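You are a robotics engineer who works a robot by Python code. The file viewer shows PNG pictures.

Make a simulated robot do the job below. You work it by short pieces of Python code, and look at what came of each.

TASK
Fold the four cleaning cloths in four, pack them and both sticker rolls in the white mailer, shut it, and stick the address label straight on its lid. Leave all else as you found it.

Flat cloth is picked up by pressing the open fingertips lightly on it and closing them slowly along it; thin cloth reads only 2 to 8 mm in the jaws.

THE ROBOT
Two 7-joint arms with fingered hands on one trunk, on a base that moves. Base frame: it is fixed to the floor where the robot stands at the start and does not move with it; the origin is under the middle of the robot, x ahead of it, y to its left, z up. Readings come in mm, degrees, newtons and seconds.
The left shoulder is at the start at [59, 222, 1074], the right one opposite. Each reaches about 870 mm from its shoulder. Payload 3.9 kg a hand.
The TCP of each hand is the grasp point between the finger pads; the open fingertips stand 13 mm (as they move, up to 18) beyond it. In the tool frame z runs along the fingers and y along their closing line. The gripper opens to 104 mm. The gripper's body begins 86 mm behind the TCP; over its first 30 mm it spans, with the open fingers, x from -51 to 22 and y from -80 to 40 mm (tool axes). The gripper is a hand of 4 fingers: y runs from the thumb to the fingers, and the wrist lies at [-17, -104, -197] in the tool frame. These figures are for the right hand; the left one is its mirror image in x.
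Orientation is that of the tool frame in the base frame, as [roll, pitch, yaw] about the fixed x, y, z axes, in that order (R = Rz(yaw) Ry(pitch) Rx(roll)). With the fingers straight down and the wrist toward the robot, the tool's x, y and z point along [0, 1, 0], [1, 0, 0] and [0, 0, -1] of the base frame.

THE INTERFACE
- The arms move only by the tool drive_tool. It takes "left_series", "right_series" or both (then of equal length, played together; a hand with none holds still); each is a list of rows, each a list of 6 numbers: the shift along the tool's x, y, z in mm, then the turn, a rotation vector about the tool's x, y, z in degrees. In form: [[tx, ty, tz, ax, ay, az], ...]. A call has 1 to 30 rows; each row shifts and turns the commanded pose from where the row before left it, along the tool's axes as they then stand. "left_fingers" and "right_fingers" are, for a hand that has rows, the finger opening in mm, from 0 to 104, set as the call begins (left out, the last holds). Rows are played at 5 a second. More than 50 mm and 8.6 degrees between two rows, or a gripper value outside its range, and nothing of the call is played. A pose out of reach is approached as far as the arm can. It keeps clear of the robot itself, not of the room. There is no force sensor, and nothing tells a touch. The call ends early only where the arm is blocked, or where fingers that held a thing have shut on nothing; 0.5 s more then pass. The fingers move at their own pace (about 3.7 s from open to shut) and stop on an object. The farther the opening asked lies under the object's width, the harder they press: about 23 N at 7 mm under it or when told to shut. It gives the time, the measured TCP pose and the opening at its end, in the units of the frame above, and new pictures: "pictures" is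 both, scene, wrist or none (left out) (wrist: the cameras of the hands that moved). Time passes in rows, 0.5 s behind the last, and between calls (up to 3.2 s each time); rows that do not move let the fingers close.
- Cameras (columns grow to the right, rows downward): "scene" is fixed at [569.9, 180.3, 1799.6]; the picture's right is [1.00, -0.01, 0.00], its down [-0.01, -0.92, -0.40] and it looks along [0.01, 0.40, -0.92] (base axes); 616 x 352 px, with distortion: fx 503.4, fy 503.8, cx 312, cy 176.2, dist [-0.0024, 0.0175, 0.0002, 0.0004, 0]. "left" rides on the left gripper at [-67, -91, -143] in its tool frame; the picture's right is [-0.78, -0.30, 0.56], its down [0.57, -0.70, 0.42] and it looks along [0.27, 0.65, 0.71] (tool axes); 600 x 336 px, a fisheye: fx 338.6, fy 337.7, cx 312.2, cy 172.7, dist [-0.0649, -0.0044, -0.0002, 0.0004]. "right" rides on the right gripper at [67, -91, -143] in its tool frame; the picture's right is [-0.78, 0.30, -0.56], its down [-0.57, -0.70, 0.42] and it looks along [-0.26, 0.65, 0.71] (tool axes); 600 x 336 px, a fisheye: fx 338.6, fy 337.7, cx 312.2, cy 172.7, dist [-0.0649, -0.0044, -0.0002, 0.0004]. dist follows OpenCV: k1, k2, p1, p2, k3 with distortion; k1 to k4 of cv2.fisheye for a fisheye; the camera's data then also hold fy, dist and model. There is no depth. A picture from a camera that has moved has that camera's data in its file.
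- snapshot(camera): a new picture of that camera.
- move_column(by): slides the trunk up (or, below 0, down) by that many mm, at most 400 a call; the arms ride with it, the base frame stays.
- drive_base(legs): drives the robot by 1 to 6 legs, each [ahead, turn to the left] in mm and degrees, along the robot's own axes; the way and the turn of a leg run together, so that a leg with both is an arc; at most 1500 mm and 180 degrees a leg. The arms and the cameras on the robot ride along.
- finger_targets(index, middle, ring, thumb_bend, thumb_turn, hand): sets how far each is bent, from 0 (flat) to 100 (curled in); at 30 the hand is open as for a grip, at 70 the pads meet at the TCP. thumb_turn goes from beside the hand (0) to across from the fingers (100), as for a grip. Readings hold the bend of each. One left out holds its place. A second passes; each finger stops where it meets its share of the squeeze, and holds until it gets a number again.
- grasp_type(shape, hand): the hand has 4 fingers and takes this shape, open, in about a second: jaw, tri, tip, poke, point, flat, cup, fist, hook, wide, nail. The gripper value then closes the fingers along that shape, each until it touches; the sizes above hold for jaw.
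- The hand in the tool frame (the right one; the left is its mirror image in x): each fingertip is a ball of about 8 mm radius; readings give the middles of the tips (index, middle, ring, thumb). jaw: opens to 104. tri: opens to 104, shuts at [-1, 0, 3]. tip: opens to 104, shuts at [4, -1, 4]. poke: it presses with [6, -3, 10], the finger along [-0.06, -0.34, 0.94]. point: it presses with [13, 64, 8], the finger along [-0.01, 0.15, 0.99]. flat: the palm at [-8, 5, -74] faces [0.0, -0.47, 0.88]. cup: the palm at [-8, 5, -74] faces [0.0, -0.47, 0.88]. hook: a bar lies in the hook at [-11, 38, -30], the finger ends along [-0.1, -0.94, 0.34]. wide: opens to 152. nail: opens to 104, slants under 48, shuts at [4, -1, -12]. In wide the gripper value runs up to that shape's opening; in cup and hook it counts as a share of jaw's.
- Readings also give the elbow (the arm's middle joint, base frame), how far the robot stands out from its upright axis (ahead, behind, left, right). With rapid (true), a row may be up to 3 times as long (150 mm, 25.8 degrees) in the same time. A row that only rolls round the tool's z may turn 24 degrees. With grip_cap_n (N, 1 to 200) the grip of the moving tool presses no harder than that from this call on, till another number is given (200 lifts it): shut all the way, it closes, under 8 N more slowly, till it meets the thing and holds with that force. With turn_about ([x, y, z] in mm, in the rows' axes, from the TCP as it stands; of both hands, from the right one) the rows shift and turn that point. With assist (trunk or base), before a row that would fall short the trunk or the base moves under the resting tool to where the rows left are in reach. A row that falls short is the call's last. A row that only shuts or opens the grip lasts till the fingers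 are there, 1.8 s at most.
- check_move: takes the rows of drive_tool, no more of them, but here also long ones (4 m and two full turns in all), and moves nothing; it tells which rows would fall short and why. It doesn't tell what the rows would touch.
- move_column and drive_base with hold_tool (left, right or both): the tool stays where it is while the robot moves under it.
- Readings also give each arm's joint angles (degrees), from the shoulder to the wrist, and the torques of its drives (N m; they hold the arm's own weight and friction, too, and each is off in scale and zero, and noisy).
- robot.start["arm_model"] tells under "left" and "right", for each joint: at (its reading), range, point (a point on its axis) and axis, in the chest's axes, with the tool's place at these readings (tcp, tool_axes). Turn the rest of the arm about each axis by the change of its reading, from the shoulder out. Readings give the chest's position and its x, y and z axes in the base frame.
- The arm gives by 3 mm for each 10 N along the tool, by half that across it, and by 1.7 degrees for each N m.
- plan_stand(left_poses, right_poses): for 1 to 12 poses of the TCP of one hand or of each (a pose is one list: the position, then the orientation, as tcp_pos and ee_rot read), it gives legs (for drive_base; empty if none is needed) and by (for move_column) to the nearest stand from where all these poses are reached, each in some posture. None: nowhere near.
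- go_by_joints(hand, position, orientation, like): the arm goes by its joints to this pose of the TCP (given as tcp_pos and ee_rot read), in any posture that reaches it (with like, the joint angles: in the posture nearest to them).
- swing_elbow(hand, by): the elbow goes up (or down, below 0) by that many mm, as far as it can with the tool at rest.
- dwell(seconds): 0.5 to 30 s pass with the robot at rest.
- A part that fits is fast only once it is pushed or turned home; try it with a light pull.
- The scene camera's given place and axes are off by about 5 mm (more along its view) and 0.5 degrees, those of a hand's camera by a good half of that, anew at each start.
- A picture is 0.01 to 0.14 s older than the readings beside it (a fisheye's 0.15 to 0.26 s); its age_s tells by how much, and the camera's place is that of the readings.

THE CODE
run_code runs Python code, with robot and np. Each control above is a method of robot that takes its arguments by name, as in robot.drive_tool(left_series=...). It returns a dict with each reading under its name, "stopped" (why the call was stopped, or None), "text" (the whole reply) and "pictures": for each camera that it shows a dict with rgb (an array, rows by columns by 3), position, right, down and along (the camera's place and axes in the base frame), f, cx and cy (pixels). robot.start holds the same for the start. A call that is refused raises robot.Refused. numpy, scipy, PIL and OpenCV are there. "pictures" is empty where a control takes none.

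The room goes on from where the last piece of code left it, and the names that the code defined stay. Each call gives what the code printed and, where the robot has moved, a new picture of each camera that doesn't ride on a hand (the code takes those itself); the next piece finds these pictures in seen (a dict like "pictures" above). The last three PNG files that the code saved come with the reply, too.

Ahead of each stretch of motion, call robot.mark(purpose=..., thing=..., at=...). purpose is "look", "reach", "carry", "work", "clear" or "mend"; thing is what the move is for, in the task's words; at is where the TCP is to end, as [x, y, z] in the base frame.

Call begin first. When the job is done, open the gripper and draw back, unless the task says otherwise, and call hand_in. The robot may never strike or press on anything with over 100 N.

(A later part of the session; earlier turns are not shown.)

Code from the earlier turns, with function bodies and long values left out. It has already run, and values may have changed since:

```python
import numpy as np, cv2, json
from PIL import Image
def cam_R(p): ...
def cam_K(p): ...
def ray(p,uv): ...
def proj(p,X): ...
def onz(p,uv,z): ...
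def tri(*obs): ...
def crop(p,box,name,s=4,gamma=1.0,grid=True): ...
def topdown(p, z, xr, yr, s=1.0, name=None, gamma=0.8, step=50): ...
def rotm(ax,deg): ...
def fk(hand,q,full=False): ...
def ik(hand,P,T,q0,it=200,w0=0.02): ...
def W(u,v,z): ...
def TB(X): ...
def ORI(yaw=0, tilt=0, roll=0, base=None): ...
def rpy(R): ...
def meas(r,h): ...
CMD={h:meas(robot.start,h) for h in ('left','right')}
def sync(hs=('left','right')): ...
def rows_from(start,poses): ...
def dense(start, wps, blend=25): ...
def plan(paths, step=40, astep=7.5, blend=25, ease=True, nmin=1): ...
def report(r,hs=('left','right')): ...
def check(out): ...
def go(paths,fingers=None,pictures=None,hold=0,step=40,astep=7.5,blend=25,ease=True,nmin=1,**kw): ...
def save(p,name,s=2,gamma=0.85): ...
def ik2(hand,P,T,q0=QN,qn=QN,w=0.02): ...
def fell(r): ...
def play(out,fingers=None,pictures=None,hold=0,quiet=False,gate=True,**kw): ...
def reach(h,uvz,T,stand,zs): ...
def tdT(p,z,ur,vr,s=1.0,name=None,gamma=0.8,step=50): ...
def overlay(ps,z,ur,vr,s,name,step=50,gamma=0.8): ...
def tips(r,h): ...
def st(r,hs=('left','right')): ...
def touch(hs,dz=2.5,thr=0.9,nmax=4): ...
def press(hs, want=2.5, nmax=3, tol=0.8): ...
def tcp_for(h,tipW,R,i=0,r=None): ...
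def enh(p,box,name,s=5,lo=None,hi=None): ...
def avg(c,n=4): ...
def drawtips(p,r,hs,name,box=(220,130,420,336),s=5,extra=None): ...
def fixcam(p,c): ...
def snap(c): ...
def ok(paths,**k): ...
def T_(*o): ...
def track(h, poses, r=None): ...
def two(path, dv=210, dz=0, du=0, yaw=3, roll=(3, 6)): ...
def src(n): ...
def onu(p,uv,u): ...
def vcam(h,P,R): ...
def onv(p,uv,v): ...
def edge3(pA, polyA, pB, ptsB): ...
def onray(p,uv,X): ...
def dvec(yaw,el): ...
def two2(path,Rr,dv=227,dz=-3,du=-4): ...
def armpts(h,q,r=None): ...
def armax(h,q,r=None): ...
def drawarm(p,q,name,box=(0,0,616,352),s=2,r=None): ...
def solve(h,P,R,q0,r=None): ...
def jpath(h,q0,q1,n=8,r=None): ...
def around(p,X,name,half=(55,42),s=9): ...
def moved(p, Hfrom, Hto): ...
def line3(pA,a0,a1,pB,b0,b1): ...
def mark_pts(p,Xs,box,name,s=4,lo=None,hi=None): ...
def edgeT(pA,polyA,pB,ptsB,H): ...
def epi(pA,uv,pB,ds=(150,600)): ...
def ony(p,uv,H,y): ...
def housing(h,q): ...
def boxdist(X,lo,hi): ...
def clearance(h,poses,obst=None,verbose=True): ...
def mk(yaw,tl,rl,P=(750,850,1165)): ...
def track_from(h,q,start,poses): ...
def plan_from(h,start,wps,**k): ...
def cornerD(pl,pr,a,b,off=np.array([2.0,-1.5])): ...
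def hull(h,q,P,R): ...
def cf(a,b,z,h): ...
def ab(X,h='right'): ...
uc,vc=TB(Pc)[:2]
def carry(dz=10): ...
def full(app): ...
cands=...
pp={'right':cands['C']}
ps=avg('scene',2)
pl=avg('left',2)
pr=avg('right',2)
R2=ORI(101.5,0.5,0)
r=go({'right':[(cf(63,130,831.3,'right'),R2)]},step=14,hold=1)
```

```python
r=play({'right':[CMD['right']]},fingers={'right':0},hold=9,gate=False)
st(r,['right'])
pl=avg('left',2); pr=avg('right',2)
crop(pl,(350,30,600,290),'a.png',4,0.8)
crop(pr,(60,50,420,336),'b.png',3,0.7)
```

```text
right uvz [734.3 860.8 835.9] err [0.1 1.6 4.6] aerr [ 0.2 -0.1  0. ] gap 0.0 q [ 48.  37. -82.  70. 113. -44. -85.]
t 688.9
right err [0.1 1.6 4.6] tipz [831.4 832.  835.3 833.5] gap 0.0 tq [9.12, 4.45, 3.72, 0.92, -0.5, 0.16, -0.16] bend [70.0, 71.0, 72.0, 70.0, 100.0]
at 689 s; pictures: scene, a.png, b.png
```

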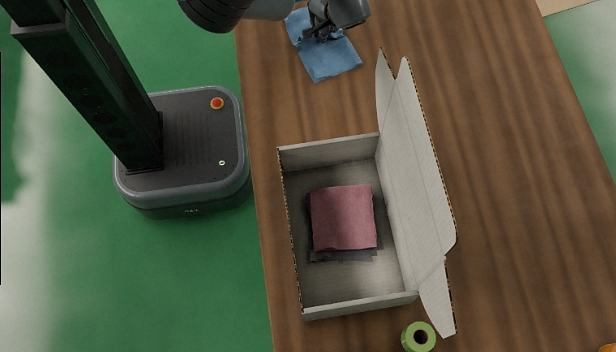

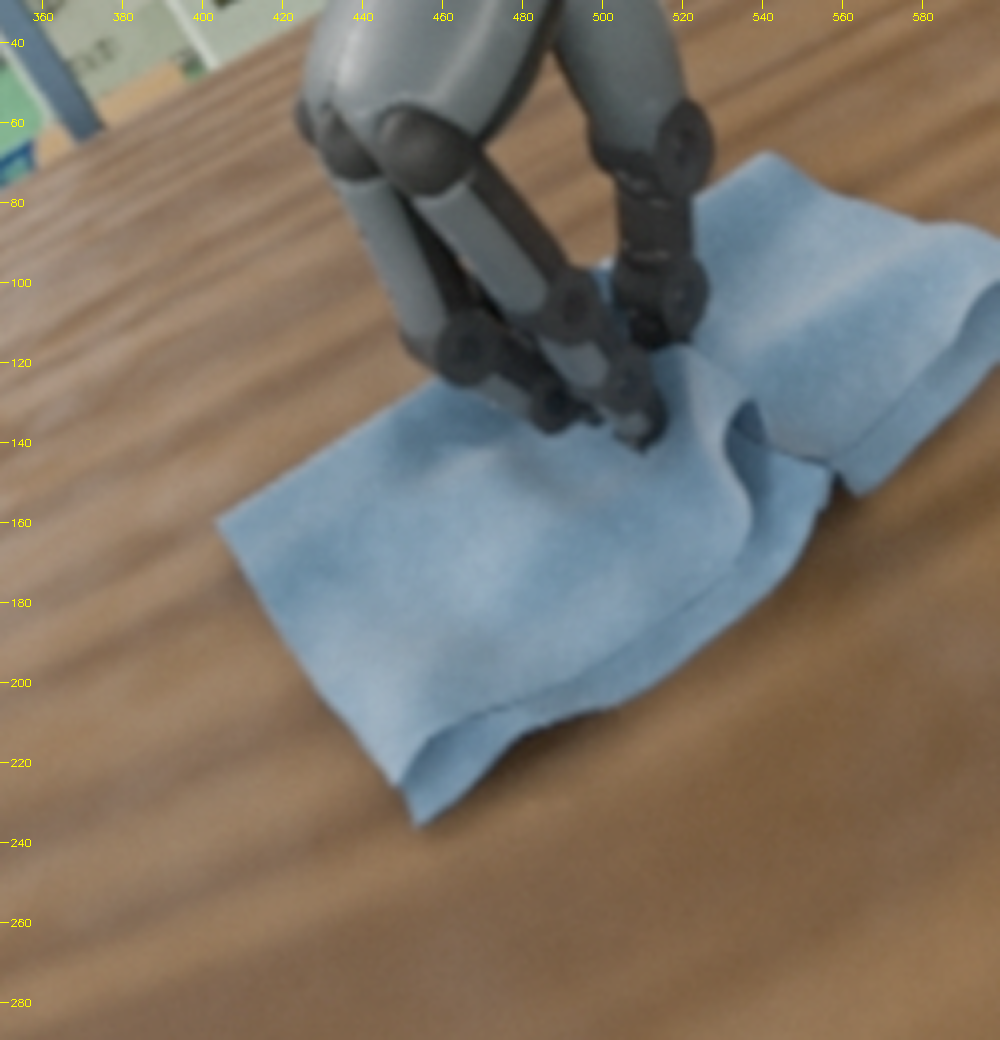

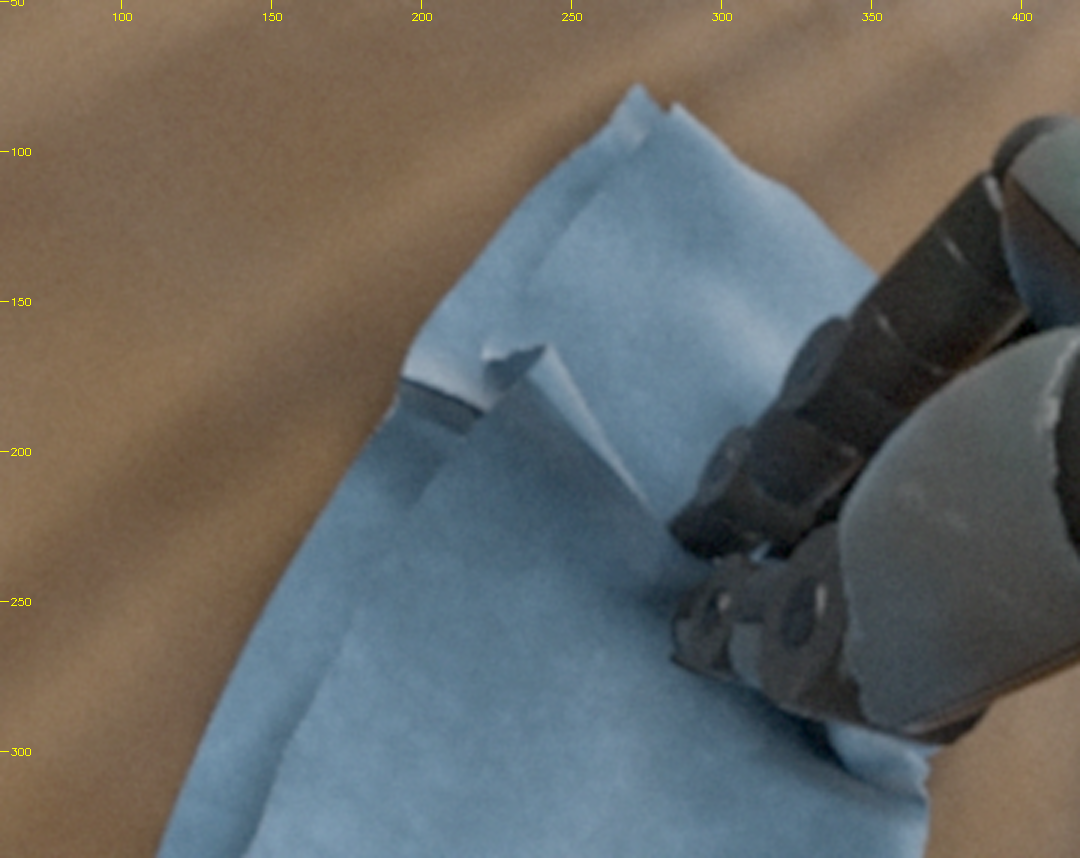

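```python
robot.mark(purpose='work',thing='blue cleaning cloth',at=list(cf(60,130,975,'right').round()))
r=go({'right':[(cf(63,130,875,'right'),R2)]},step=10)
pl=avg('left',2); pr=avg('right',2)
crop(pl,(350,0,600,260),'a.png',4,0.8)
crop(pr,(60,50,420,336),'b.png',3,0.7)
```

```text
right uvz [733.8 859.5 874.8] err [-0.4  0.3 -0.2] aerr [0.1 0.  0. ] gap 0.0 q [ 51.  44. -83.  80. 112. -43. -79.]
t 690.6
at 691 s; pictures: scene, a.png, b.png
```

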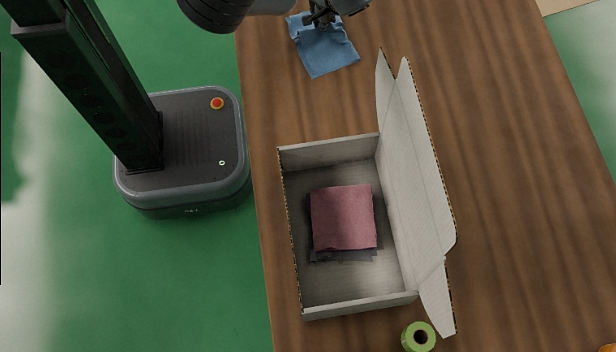

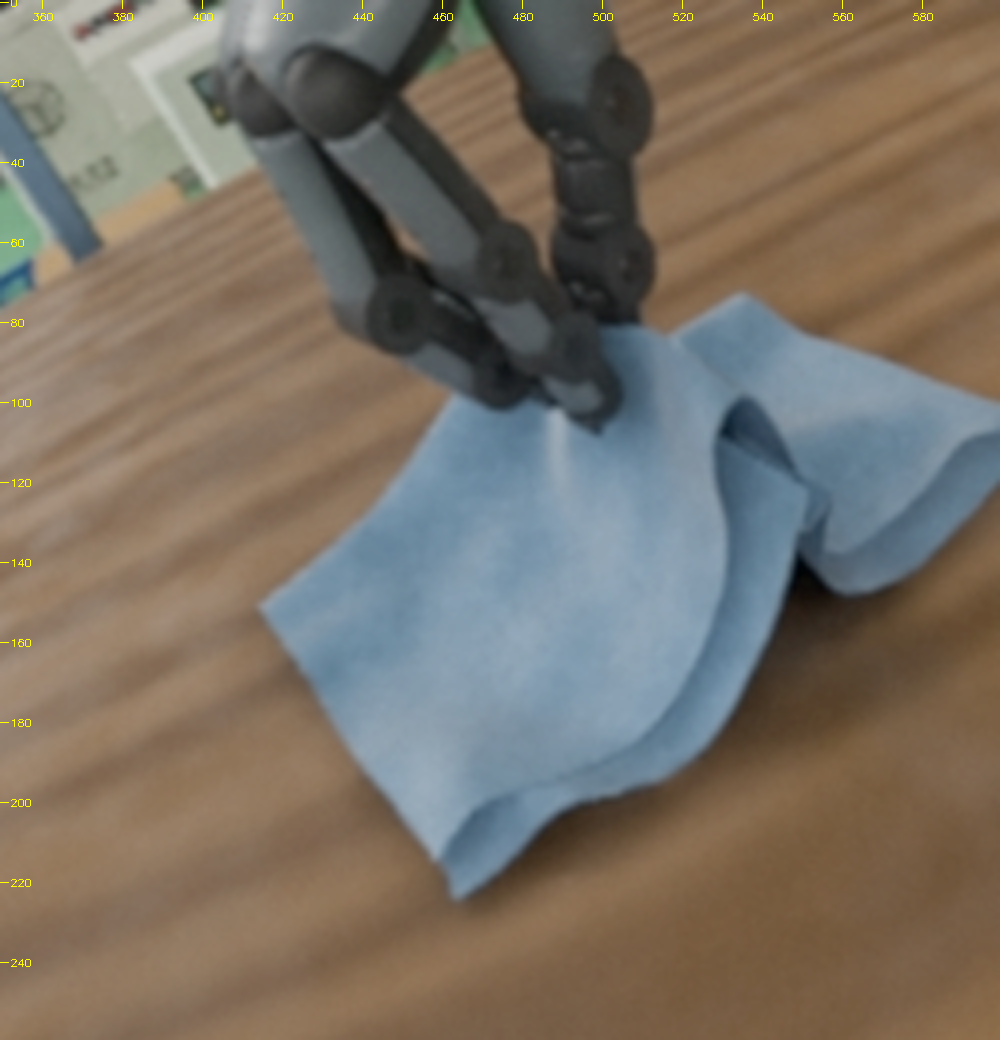

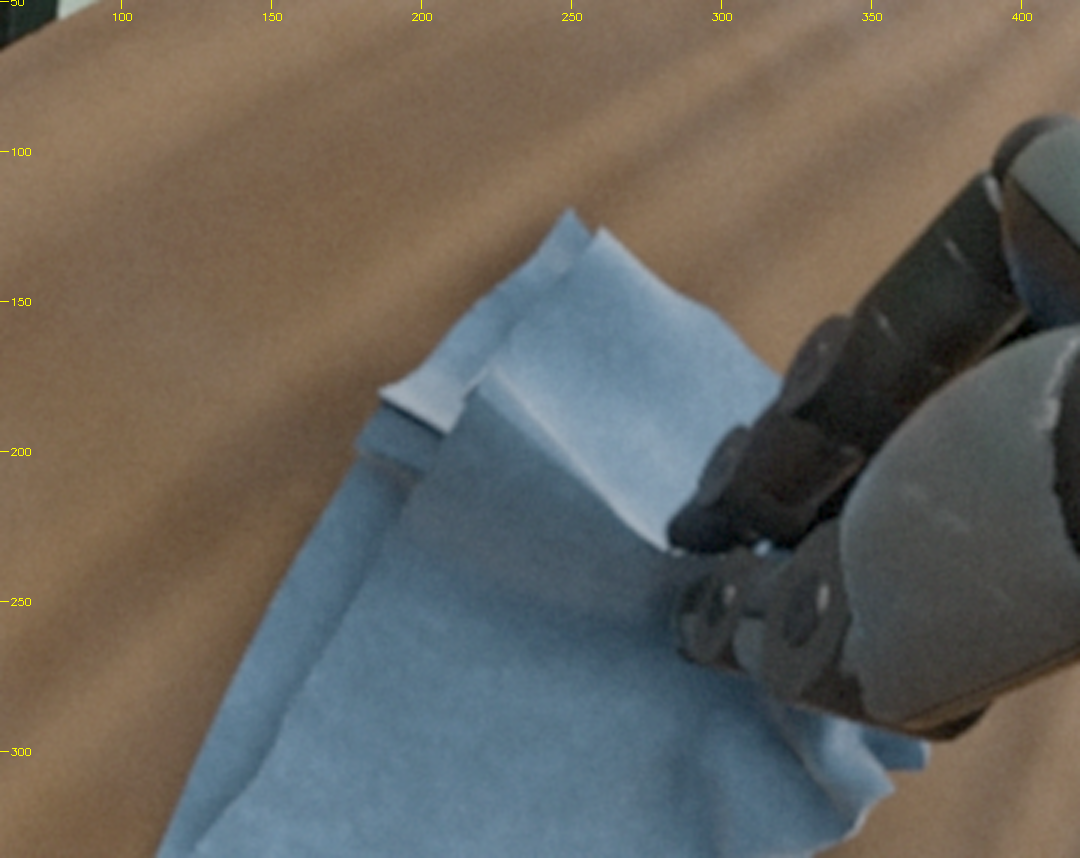

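```python
r=go({'right':[(cf(52,130,975,'right'),ORI(97,0,0))]},step=14)
pl=avg('left',2); pr=avg('right',2); ps=avg('scene',2)
crop(pl,(330,0,600,230),'a.png',4,0.8)
crop(pr,(120,100,420,336),'b.png',3,0.7)
crop(ps,(260,0,380,90),'s.png',7,0.8)
```

```text
right uvz [723.  857.4 975.1] err [-0.5  0.2  0.1] aerr [0.1 0.2 0.2] gap 0.0 q [ 59.  59. -85. 103. 108. -40. -60.]
t 692.8
at 693 s; pictures: scene, a.png, b.png, s.png
```

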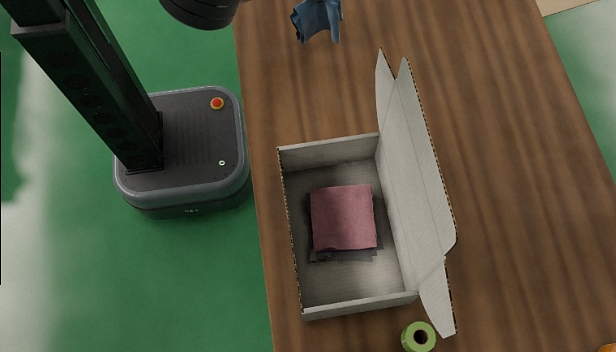

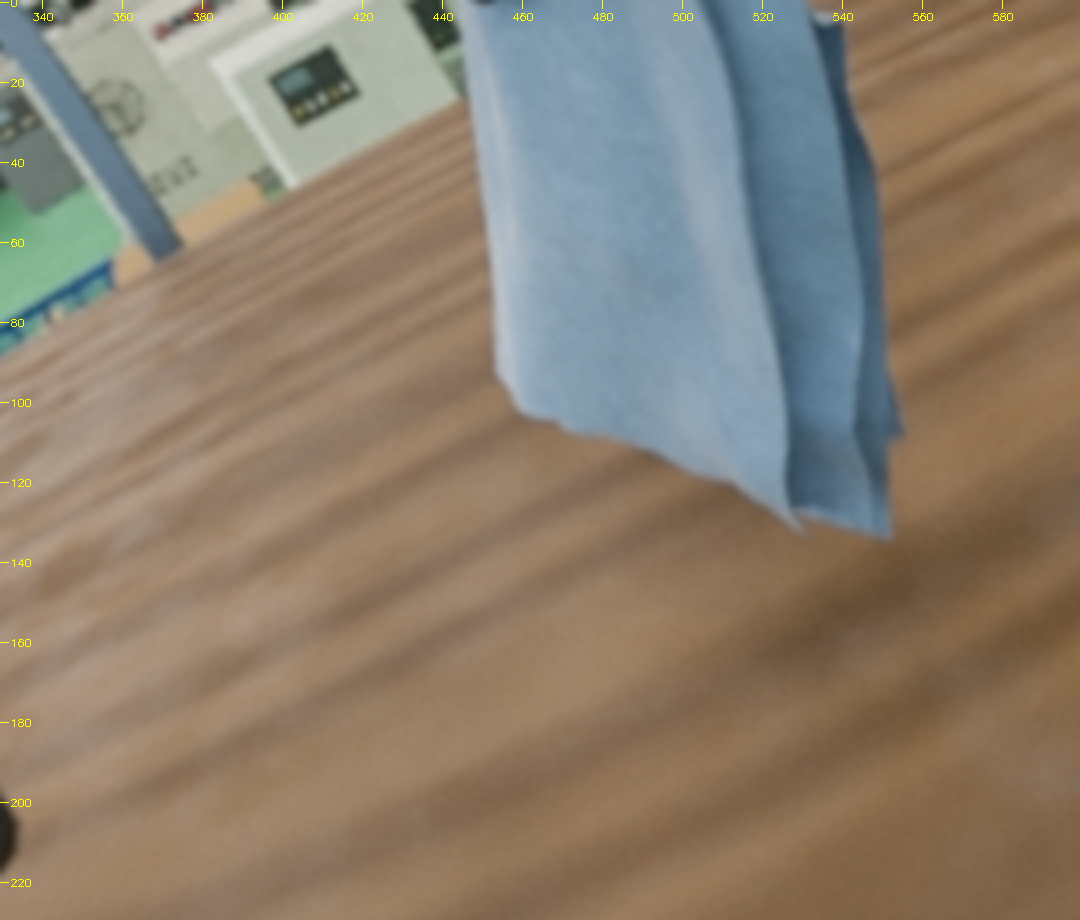

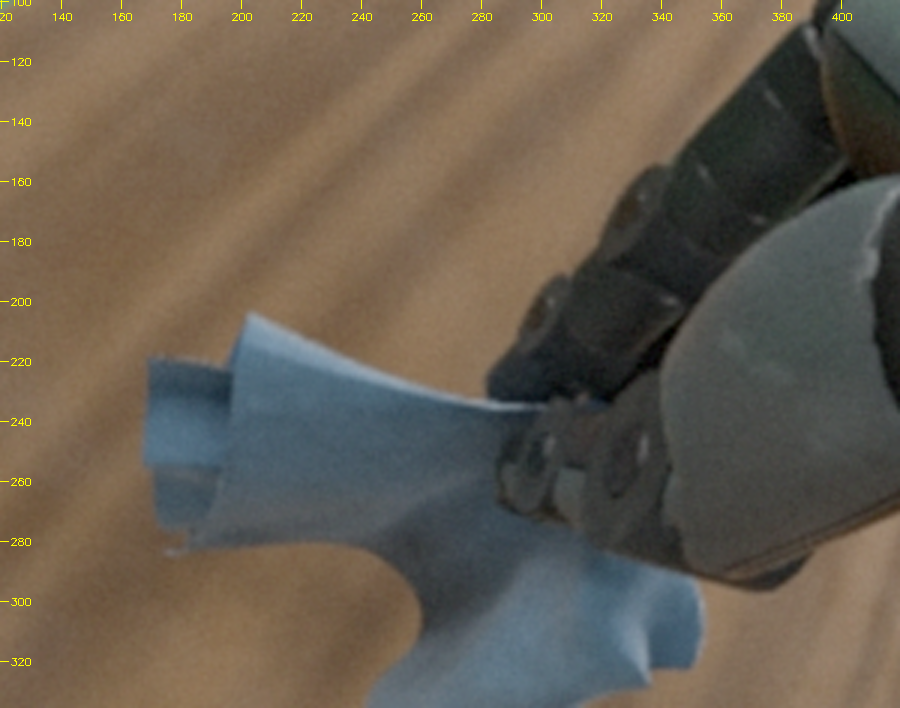

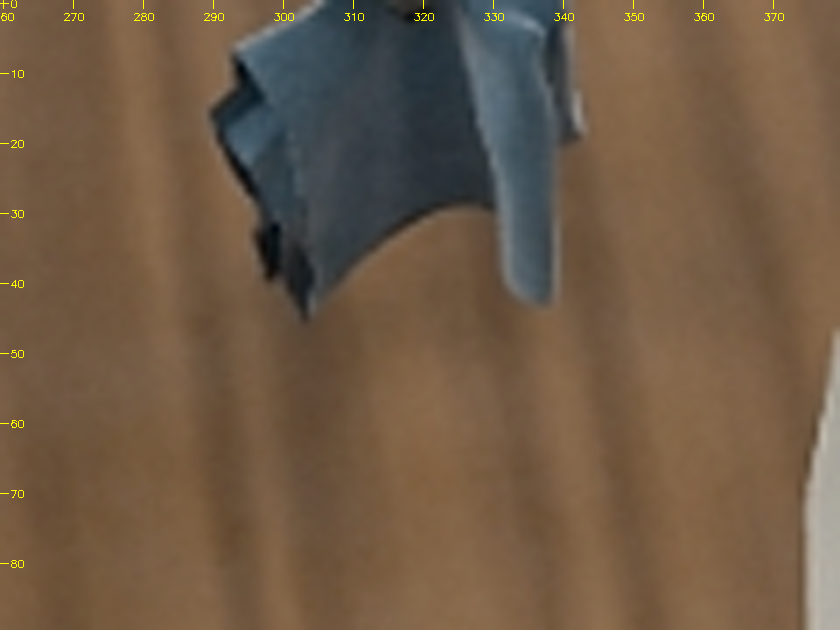

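```python
def carry(dz=10,u0=697):
    c=[(700,830,1020,91,-4),(690,680,1082,90,-15),(692,490,1088,89,-28),(u0-2,345,1044,89,-30),(u0,324,977+dz,89,-32),(u0,351,942+dz,89,-30),(u0,416,880+dz,90,-27),(u0,450,863+dz,90,-25)]
    return [(W(u,v,z),ORI(y,t)) for u,v,z,y,t in c]
pp={'right':carry()}
print(ok(pp,step=[30,36,36,36,25,18,18,14],blend=40))
o=plan(pp,step=[30,36,36,36,25,18,18,14],blend=40); qq=clearance('right',o['right'])
ps=avg('scene',6); enh(ps,(280,0,350,55),'s.png',14)
pr=avg('right',4); enh(pr,(150,190,380,336),'b.png',5)
# stack in the box
for q in [(310.5,188.5),(370.5,184),(376.5,247),(313.5,250.5)]: print(TB(onz(ps,q,852)).round())
```

```text
ok
right {'lid': (12, 19, 10), 'dustL': (28, 29, 10), 'dustR': (121, 19, 13), 'front': (71, 29, 15), 'wallL': (8, 29, 14), 'wallR': (99, 19, 20), 'table': (32, 29, 19)} end q [ 48.  70. -92.  69. 116. -44. -97.   0.   0.]
[[650. 476. 852.]]
[[772. 466. 852.]]
[[756. 335. 852.]]
[[635. 348. 852.]]
at 696 s; pictures: scene, s.png, b.png
```

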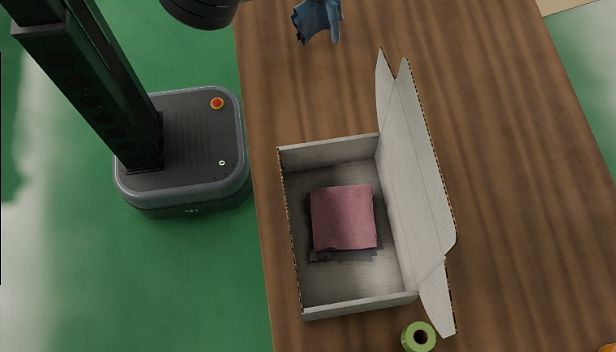

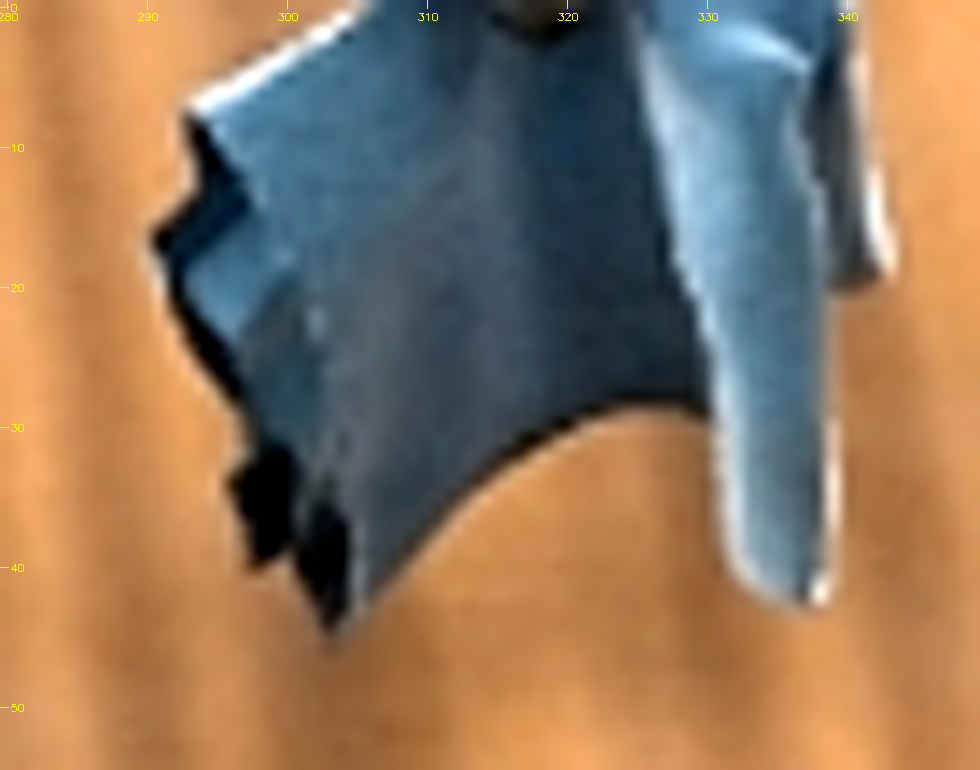

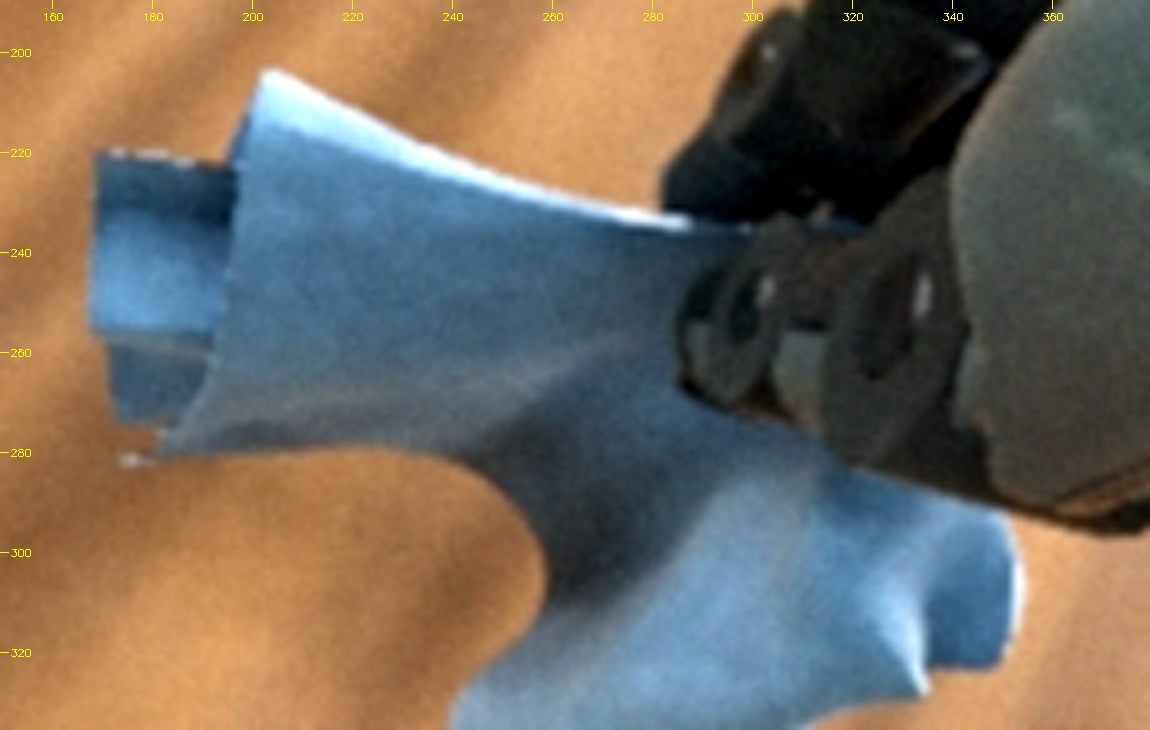

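```python
robot.mark(purpose='carry',thing='blue cleaning cloth',at=list(W(697,450,873).round()))
c=carry()
r=go({'right':c[:5]},step=[30,36,36,36,25],blend=40)
ps=avg('scene',3); pr=avg('right',3)
crop(ps,(260,130,440,330),'s.png',5,0.8)
crop(pr,(0,0,600,336),'b.png',2,0.7)
```

```text
right uvz [697.1 323.8 985.9] err [ 0.1 -0.2 -1.1] aerr [0.2 0.3 0.1] gap 0.0 q [  54.   80.  -92.   64.  117.  -56. -105.]
t 700.5
at 701 s; pictures: scene, s.png, b.png
```

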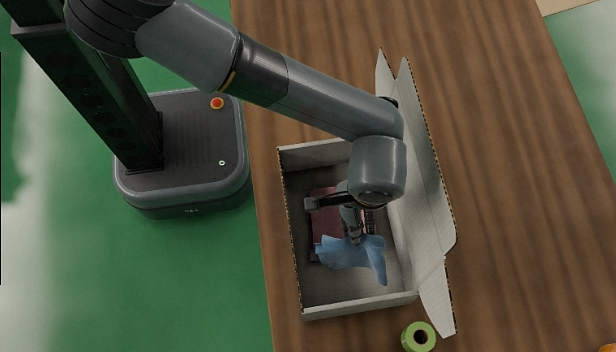

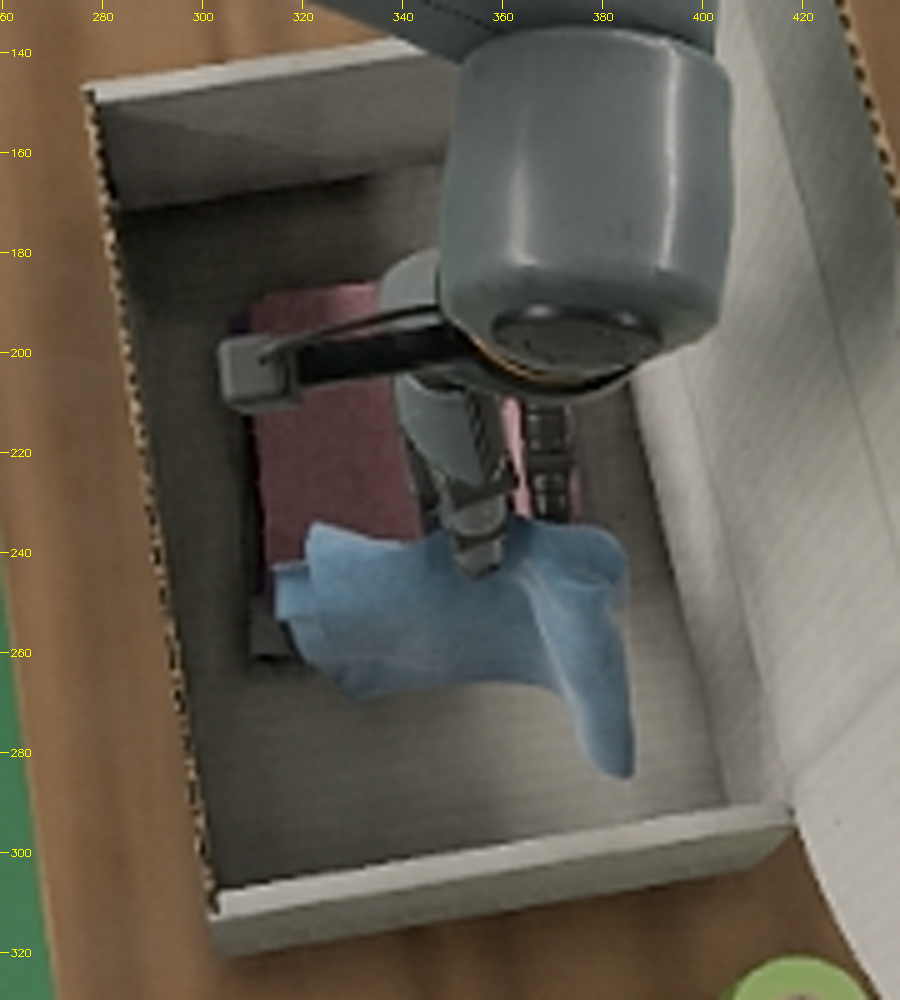

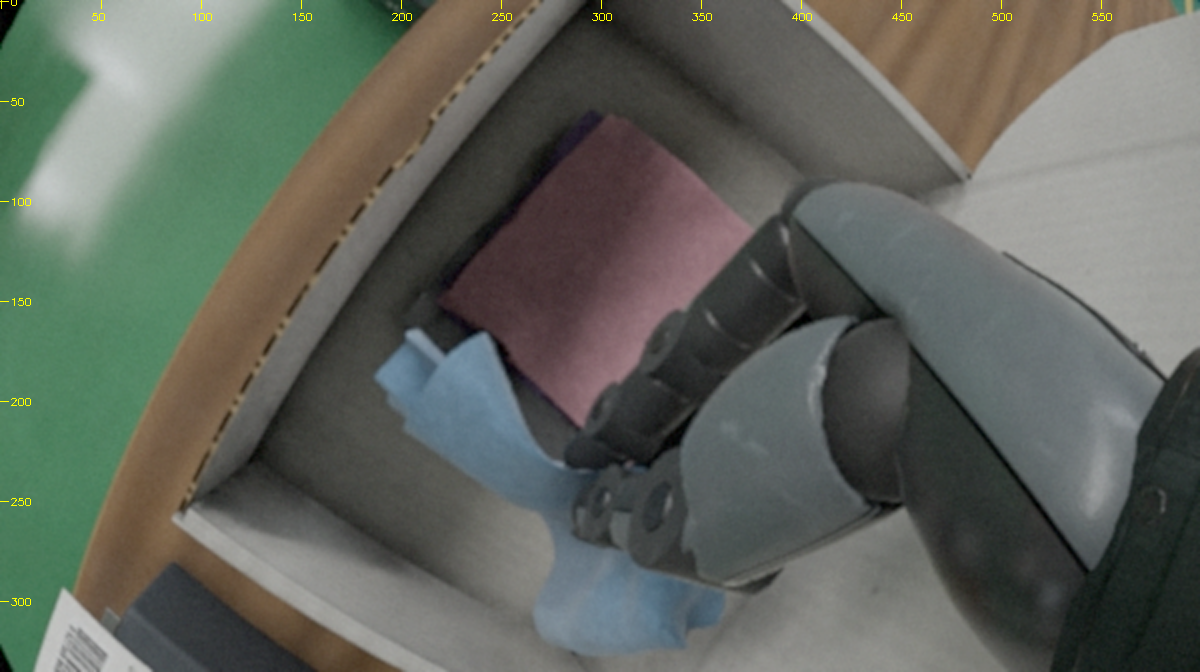

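```python
r=go({'right':c[5:]},step=[18,18,14],blend=40)
st(r,['right'])
ps=avg('scene',3); pr=avg('right',3)
crop(ps,(260,130,440,330),'s.png',5,0.8)
crop(pr,(0,0,600,336),'b.png',2,0.7)
```

```text
right uvz [696.9 450.5 872.8] err [-0.1  0.5 -0.2] aerr [ 0.1  0.1 -0.1] gap 0.0 q [ 48.  69. -92.  69. 116. -44. -97.]
t 703.9
right err [-0.1  0.5 -0.2] tipz [867.4 867.4 872.1 873.4] gap 0.0 tq [10.35, 10.7, 5.7, -1.61, -0.27, -0.19, -0.1] bend [70.0, 71.0, 72.0, 70.0, 100.0]
at 704 s; pictures: scene, s.png, b.png
```

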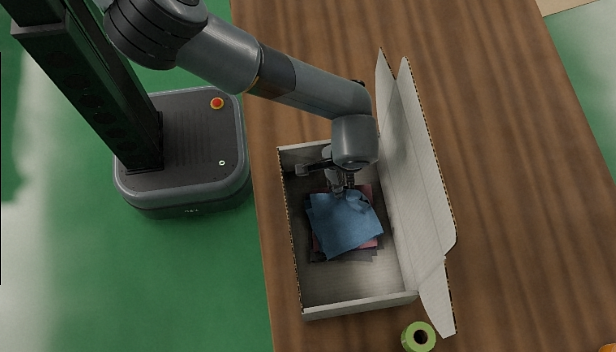

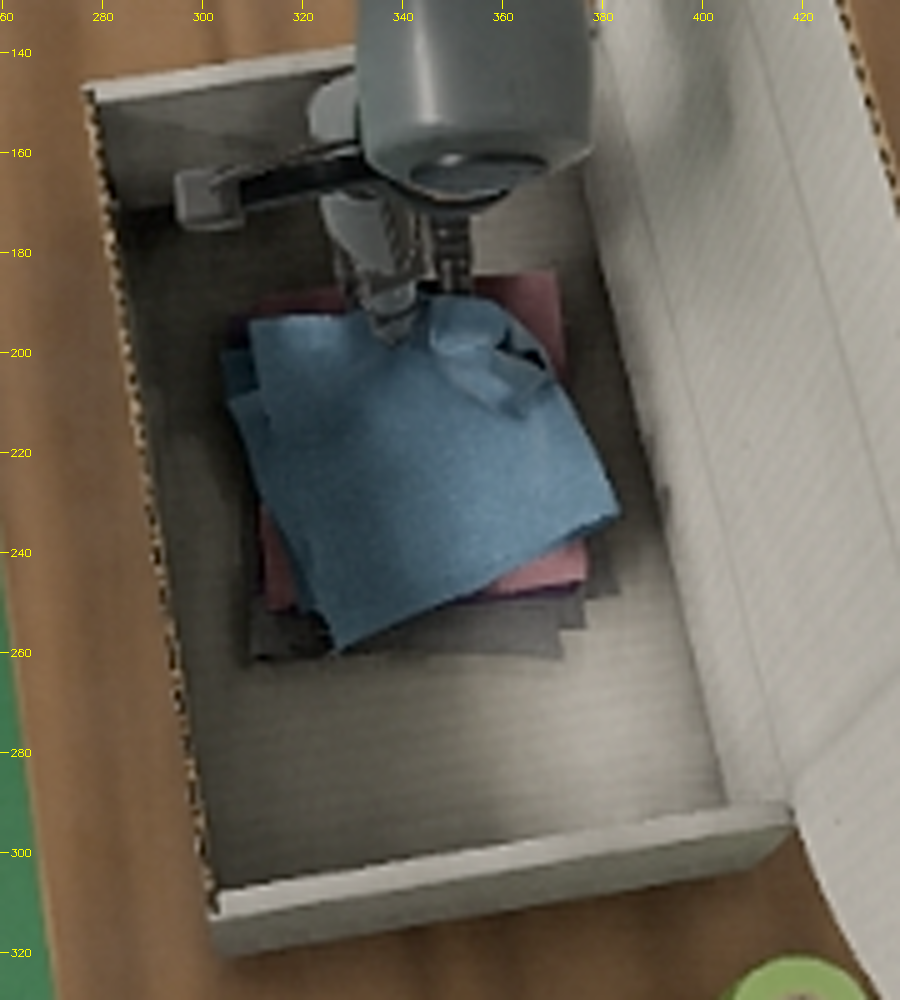

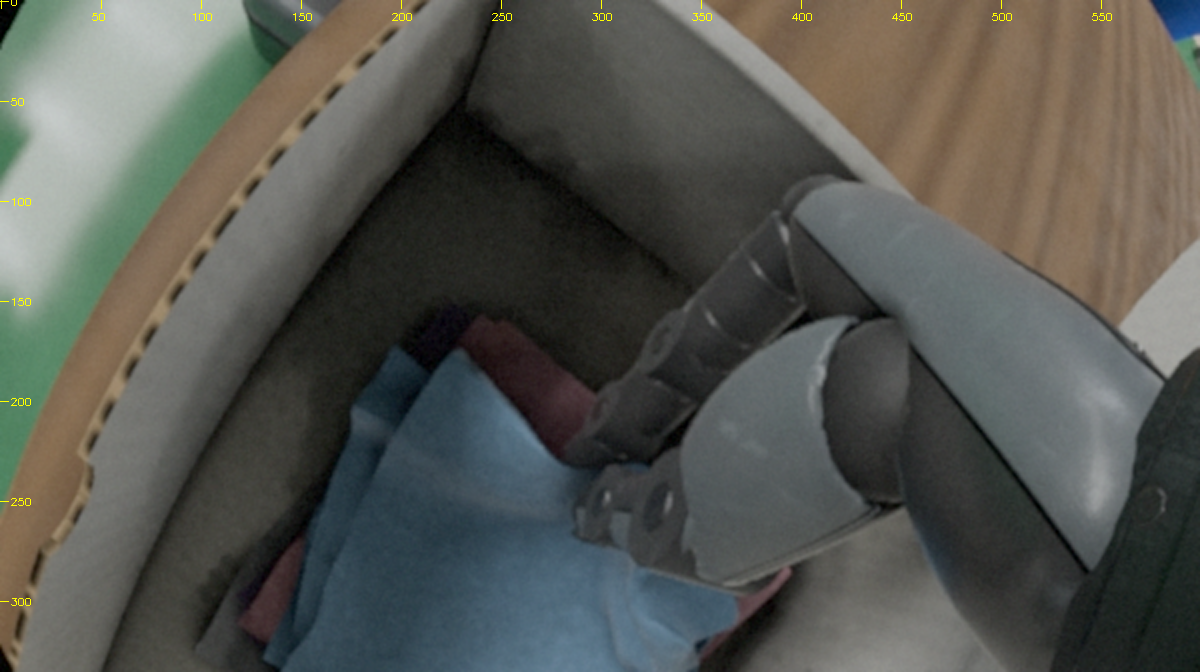

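```python
ps=avg('scene',10); pr=avg('right',5)
enh(ps,(295,175,395,270),'s.png',11,lo=10,hi=170)
enh(pr,(110,150,420,336),'b.png',4,lo=20,hi=190)
for q in [(327,260),(383.5,232),(309.5,193.5),(304,200),(305.5,210),(358,190),(370,205)]: print(q,TB(onz(ps,q,860)).round())
```

```text
(327, 260) [[657. 323. 860.]]
(383.5, 232) [[775. 360. 860.]]
(309.5, 193.5) [[645. 463. 860.]]
(304, 200) [[632. 451. 860.]]
(305.5, 210) [[632. 429. 860.]]
(358, 190) [[743. 454. 860.]]
(370, 205) [[760. 419. 860.]]
at 704 s; pictures: s.png, b.png
```

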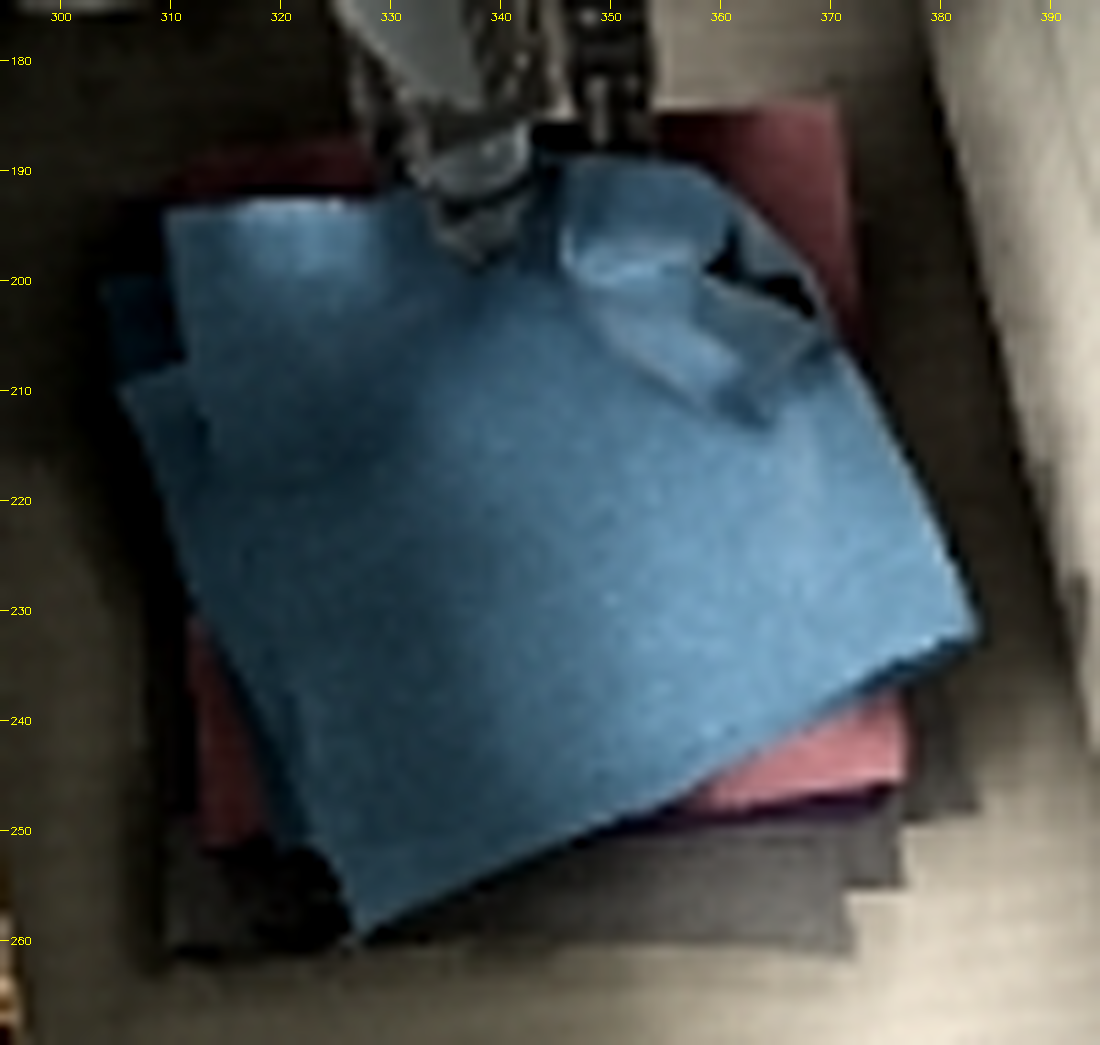

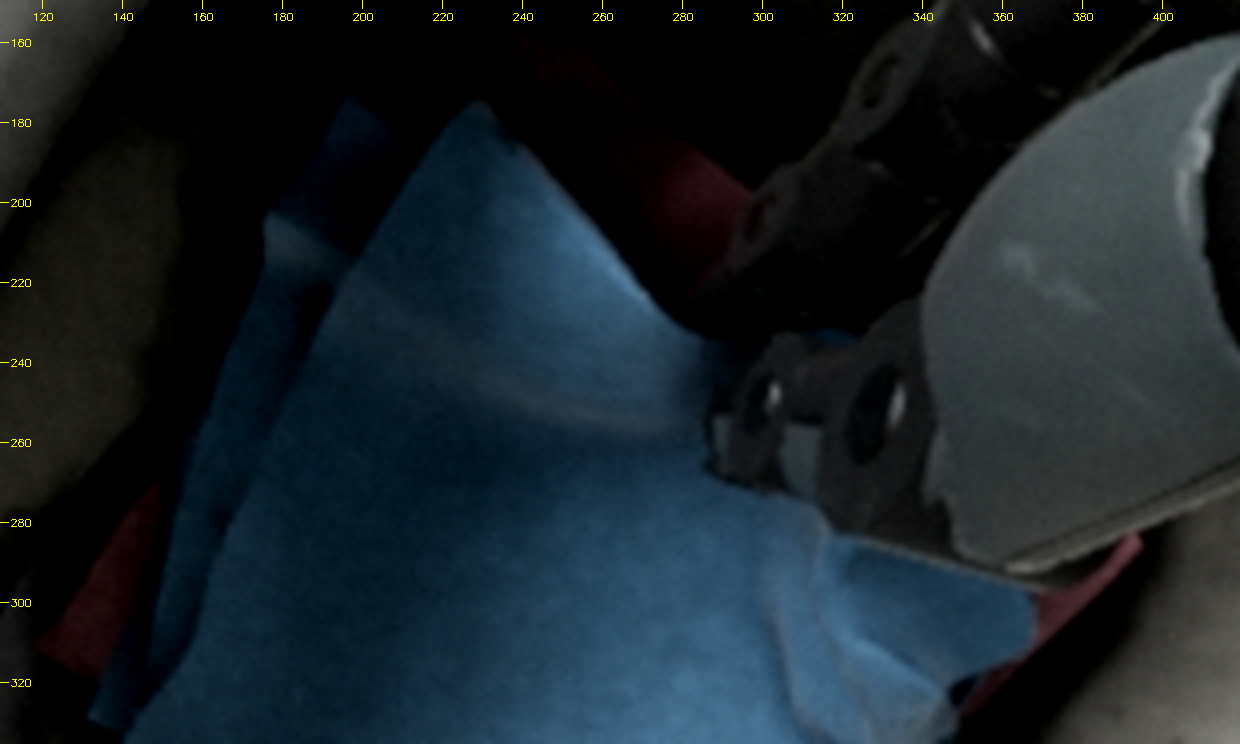

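```python
for P,Rx in [((694,466,874),(106,-12)),((694,462,874),(104,-16)),((692,470,874),(108,-8))]:
    pp={'right':[(W(*P),ORI(*Rx))]}
    print(P,Rx,ok(pp)); o=plan(pp,step=8,astep=4); clearance('right',o['right'])
print(r['right_fingertips'], r['right_bend'])
```

```text
(694, 466, 874) (106, -12) ok
right {'lid': (-9, 6, 10), 'dustL': (24, 2, 10), 'dustR': (149, 6, 4), 'front': (60, 6, 17), 'wallL': (-3, 6, 16), 'wallR': (168, 6, 11), 'table': (32, 0, 19)} end q [  44.   64.  -82.   55.  127.  -62. -126.    0.    0.]
(694, 462, 874) (104, -16) ok
right {'lid': (2, 5, 10), 'dustL': (23, 5, 10), 'dustR': (158, 5, 4), 'front': (61, 5, 15), 'wallL': (0, 5, 16), 'wallR': (177, 5, 11), 'table': (32, 0, 19)} end q [  45.   66.  -85.   61.  124.  -56. -120.    0.    0.]
(692, 470, 874) (108, -8) ok
right {'lid': (-19, 7, 10), 'dustL': (25, 3, 10), 'dustR': (141, 7, 4), 'front': (58, 7, 17), 'wallL': (-5, 7, 16), 'wallR': (159, 7, 11), 'table': (32, 0, 19)} end q [  44.   60.  -80.   48.  129.  -69. -131.    0.    0.]
[[6.6, 3.1, 4.5], [-11.5, 4.1, 4.0], [-28.8, 0.0, 0.7], [-1.3, -8.3, 3.2]] [70.0, 71.0, 72.0, 70.0, 100.0]
at 704 s; pictures: scene
```

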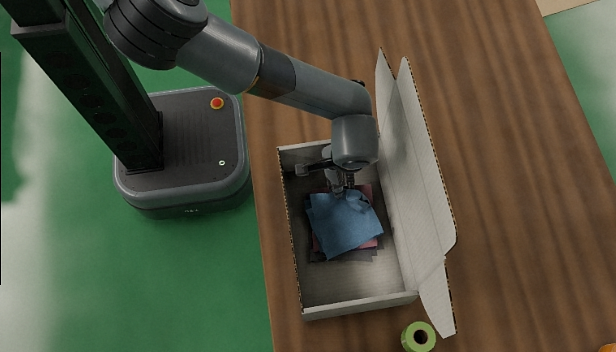

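```python
robot.mark(purpose='clear',thing='blue cleaning cloth',at=list(W(688,485,1020).round()))
r=go({'right':[(W(697,453,871),ORI(90,-25))]},fingers={'right':24},hold=5)
st(r,['right'])
ps=avg('scene',8); pr=avg('right',4)
enh(ps,(295,175,395,270),'s.png',11,lo=10,hi=170)
enh(pr,(110,150,420,336),'b.png',4,lo=10,hi=170)
```

```text
right uvz [697.5 453.1 870.6] err [ 0.5  0.1 -0.4] aerr [ 0.1  0.1 -0.1] gap 23.3 q [ 48.  69. -92.  69. 116. -44. -96.]
t 705.1
right err [ 0.5  0.1 -0.4] tipz [858.7 858.6 861.8 876.9] gap 23.3 tq [10.74, 11.41, 5.52, -1.39, -0.37, -0.1, -0.05] bend [61.0, 61.0, 61.0, 61.0, 100.0]
at 705 s; pictures: scene, s.png, b.png
```

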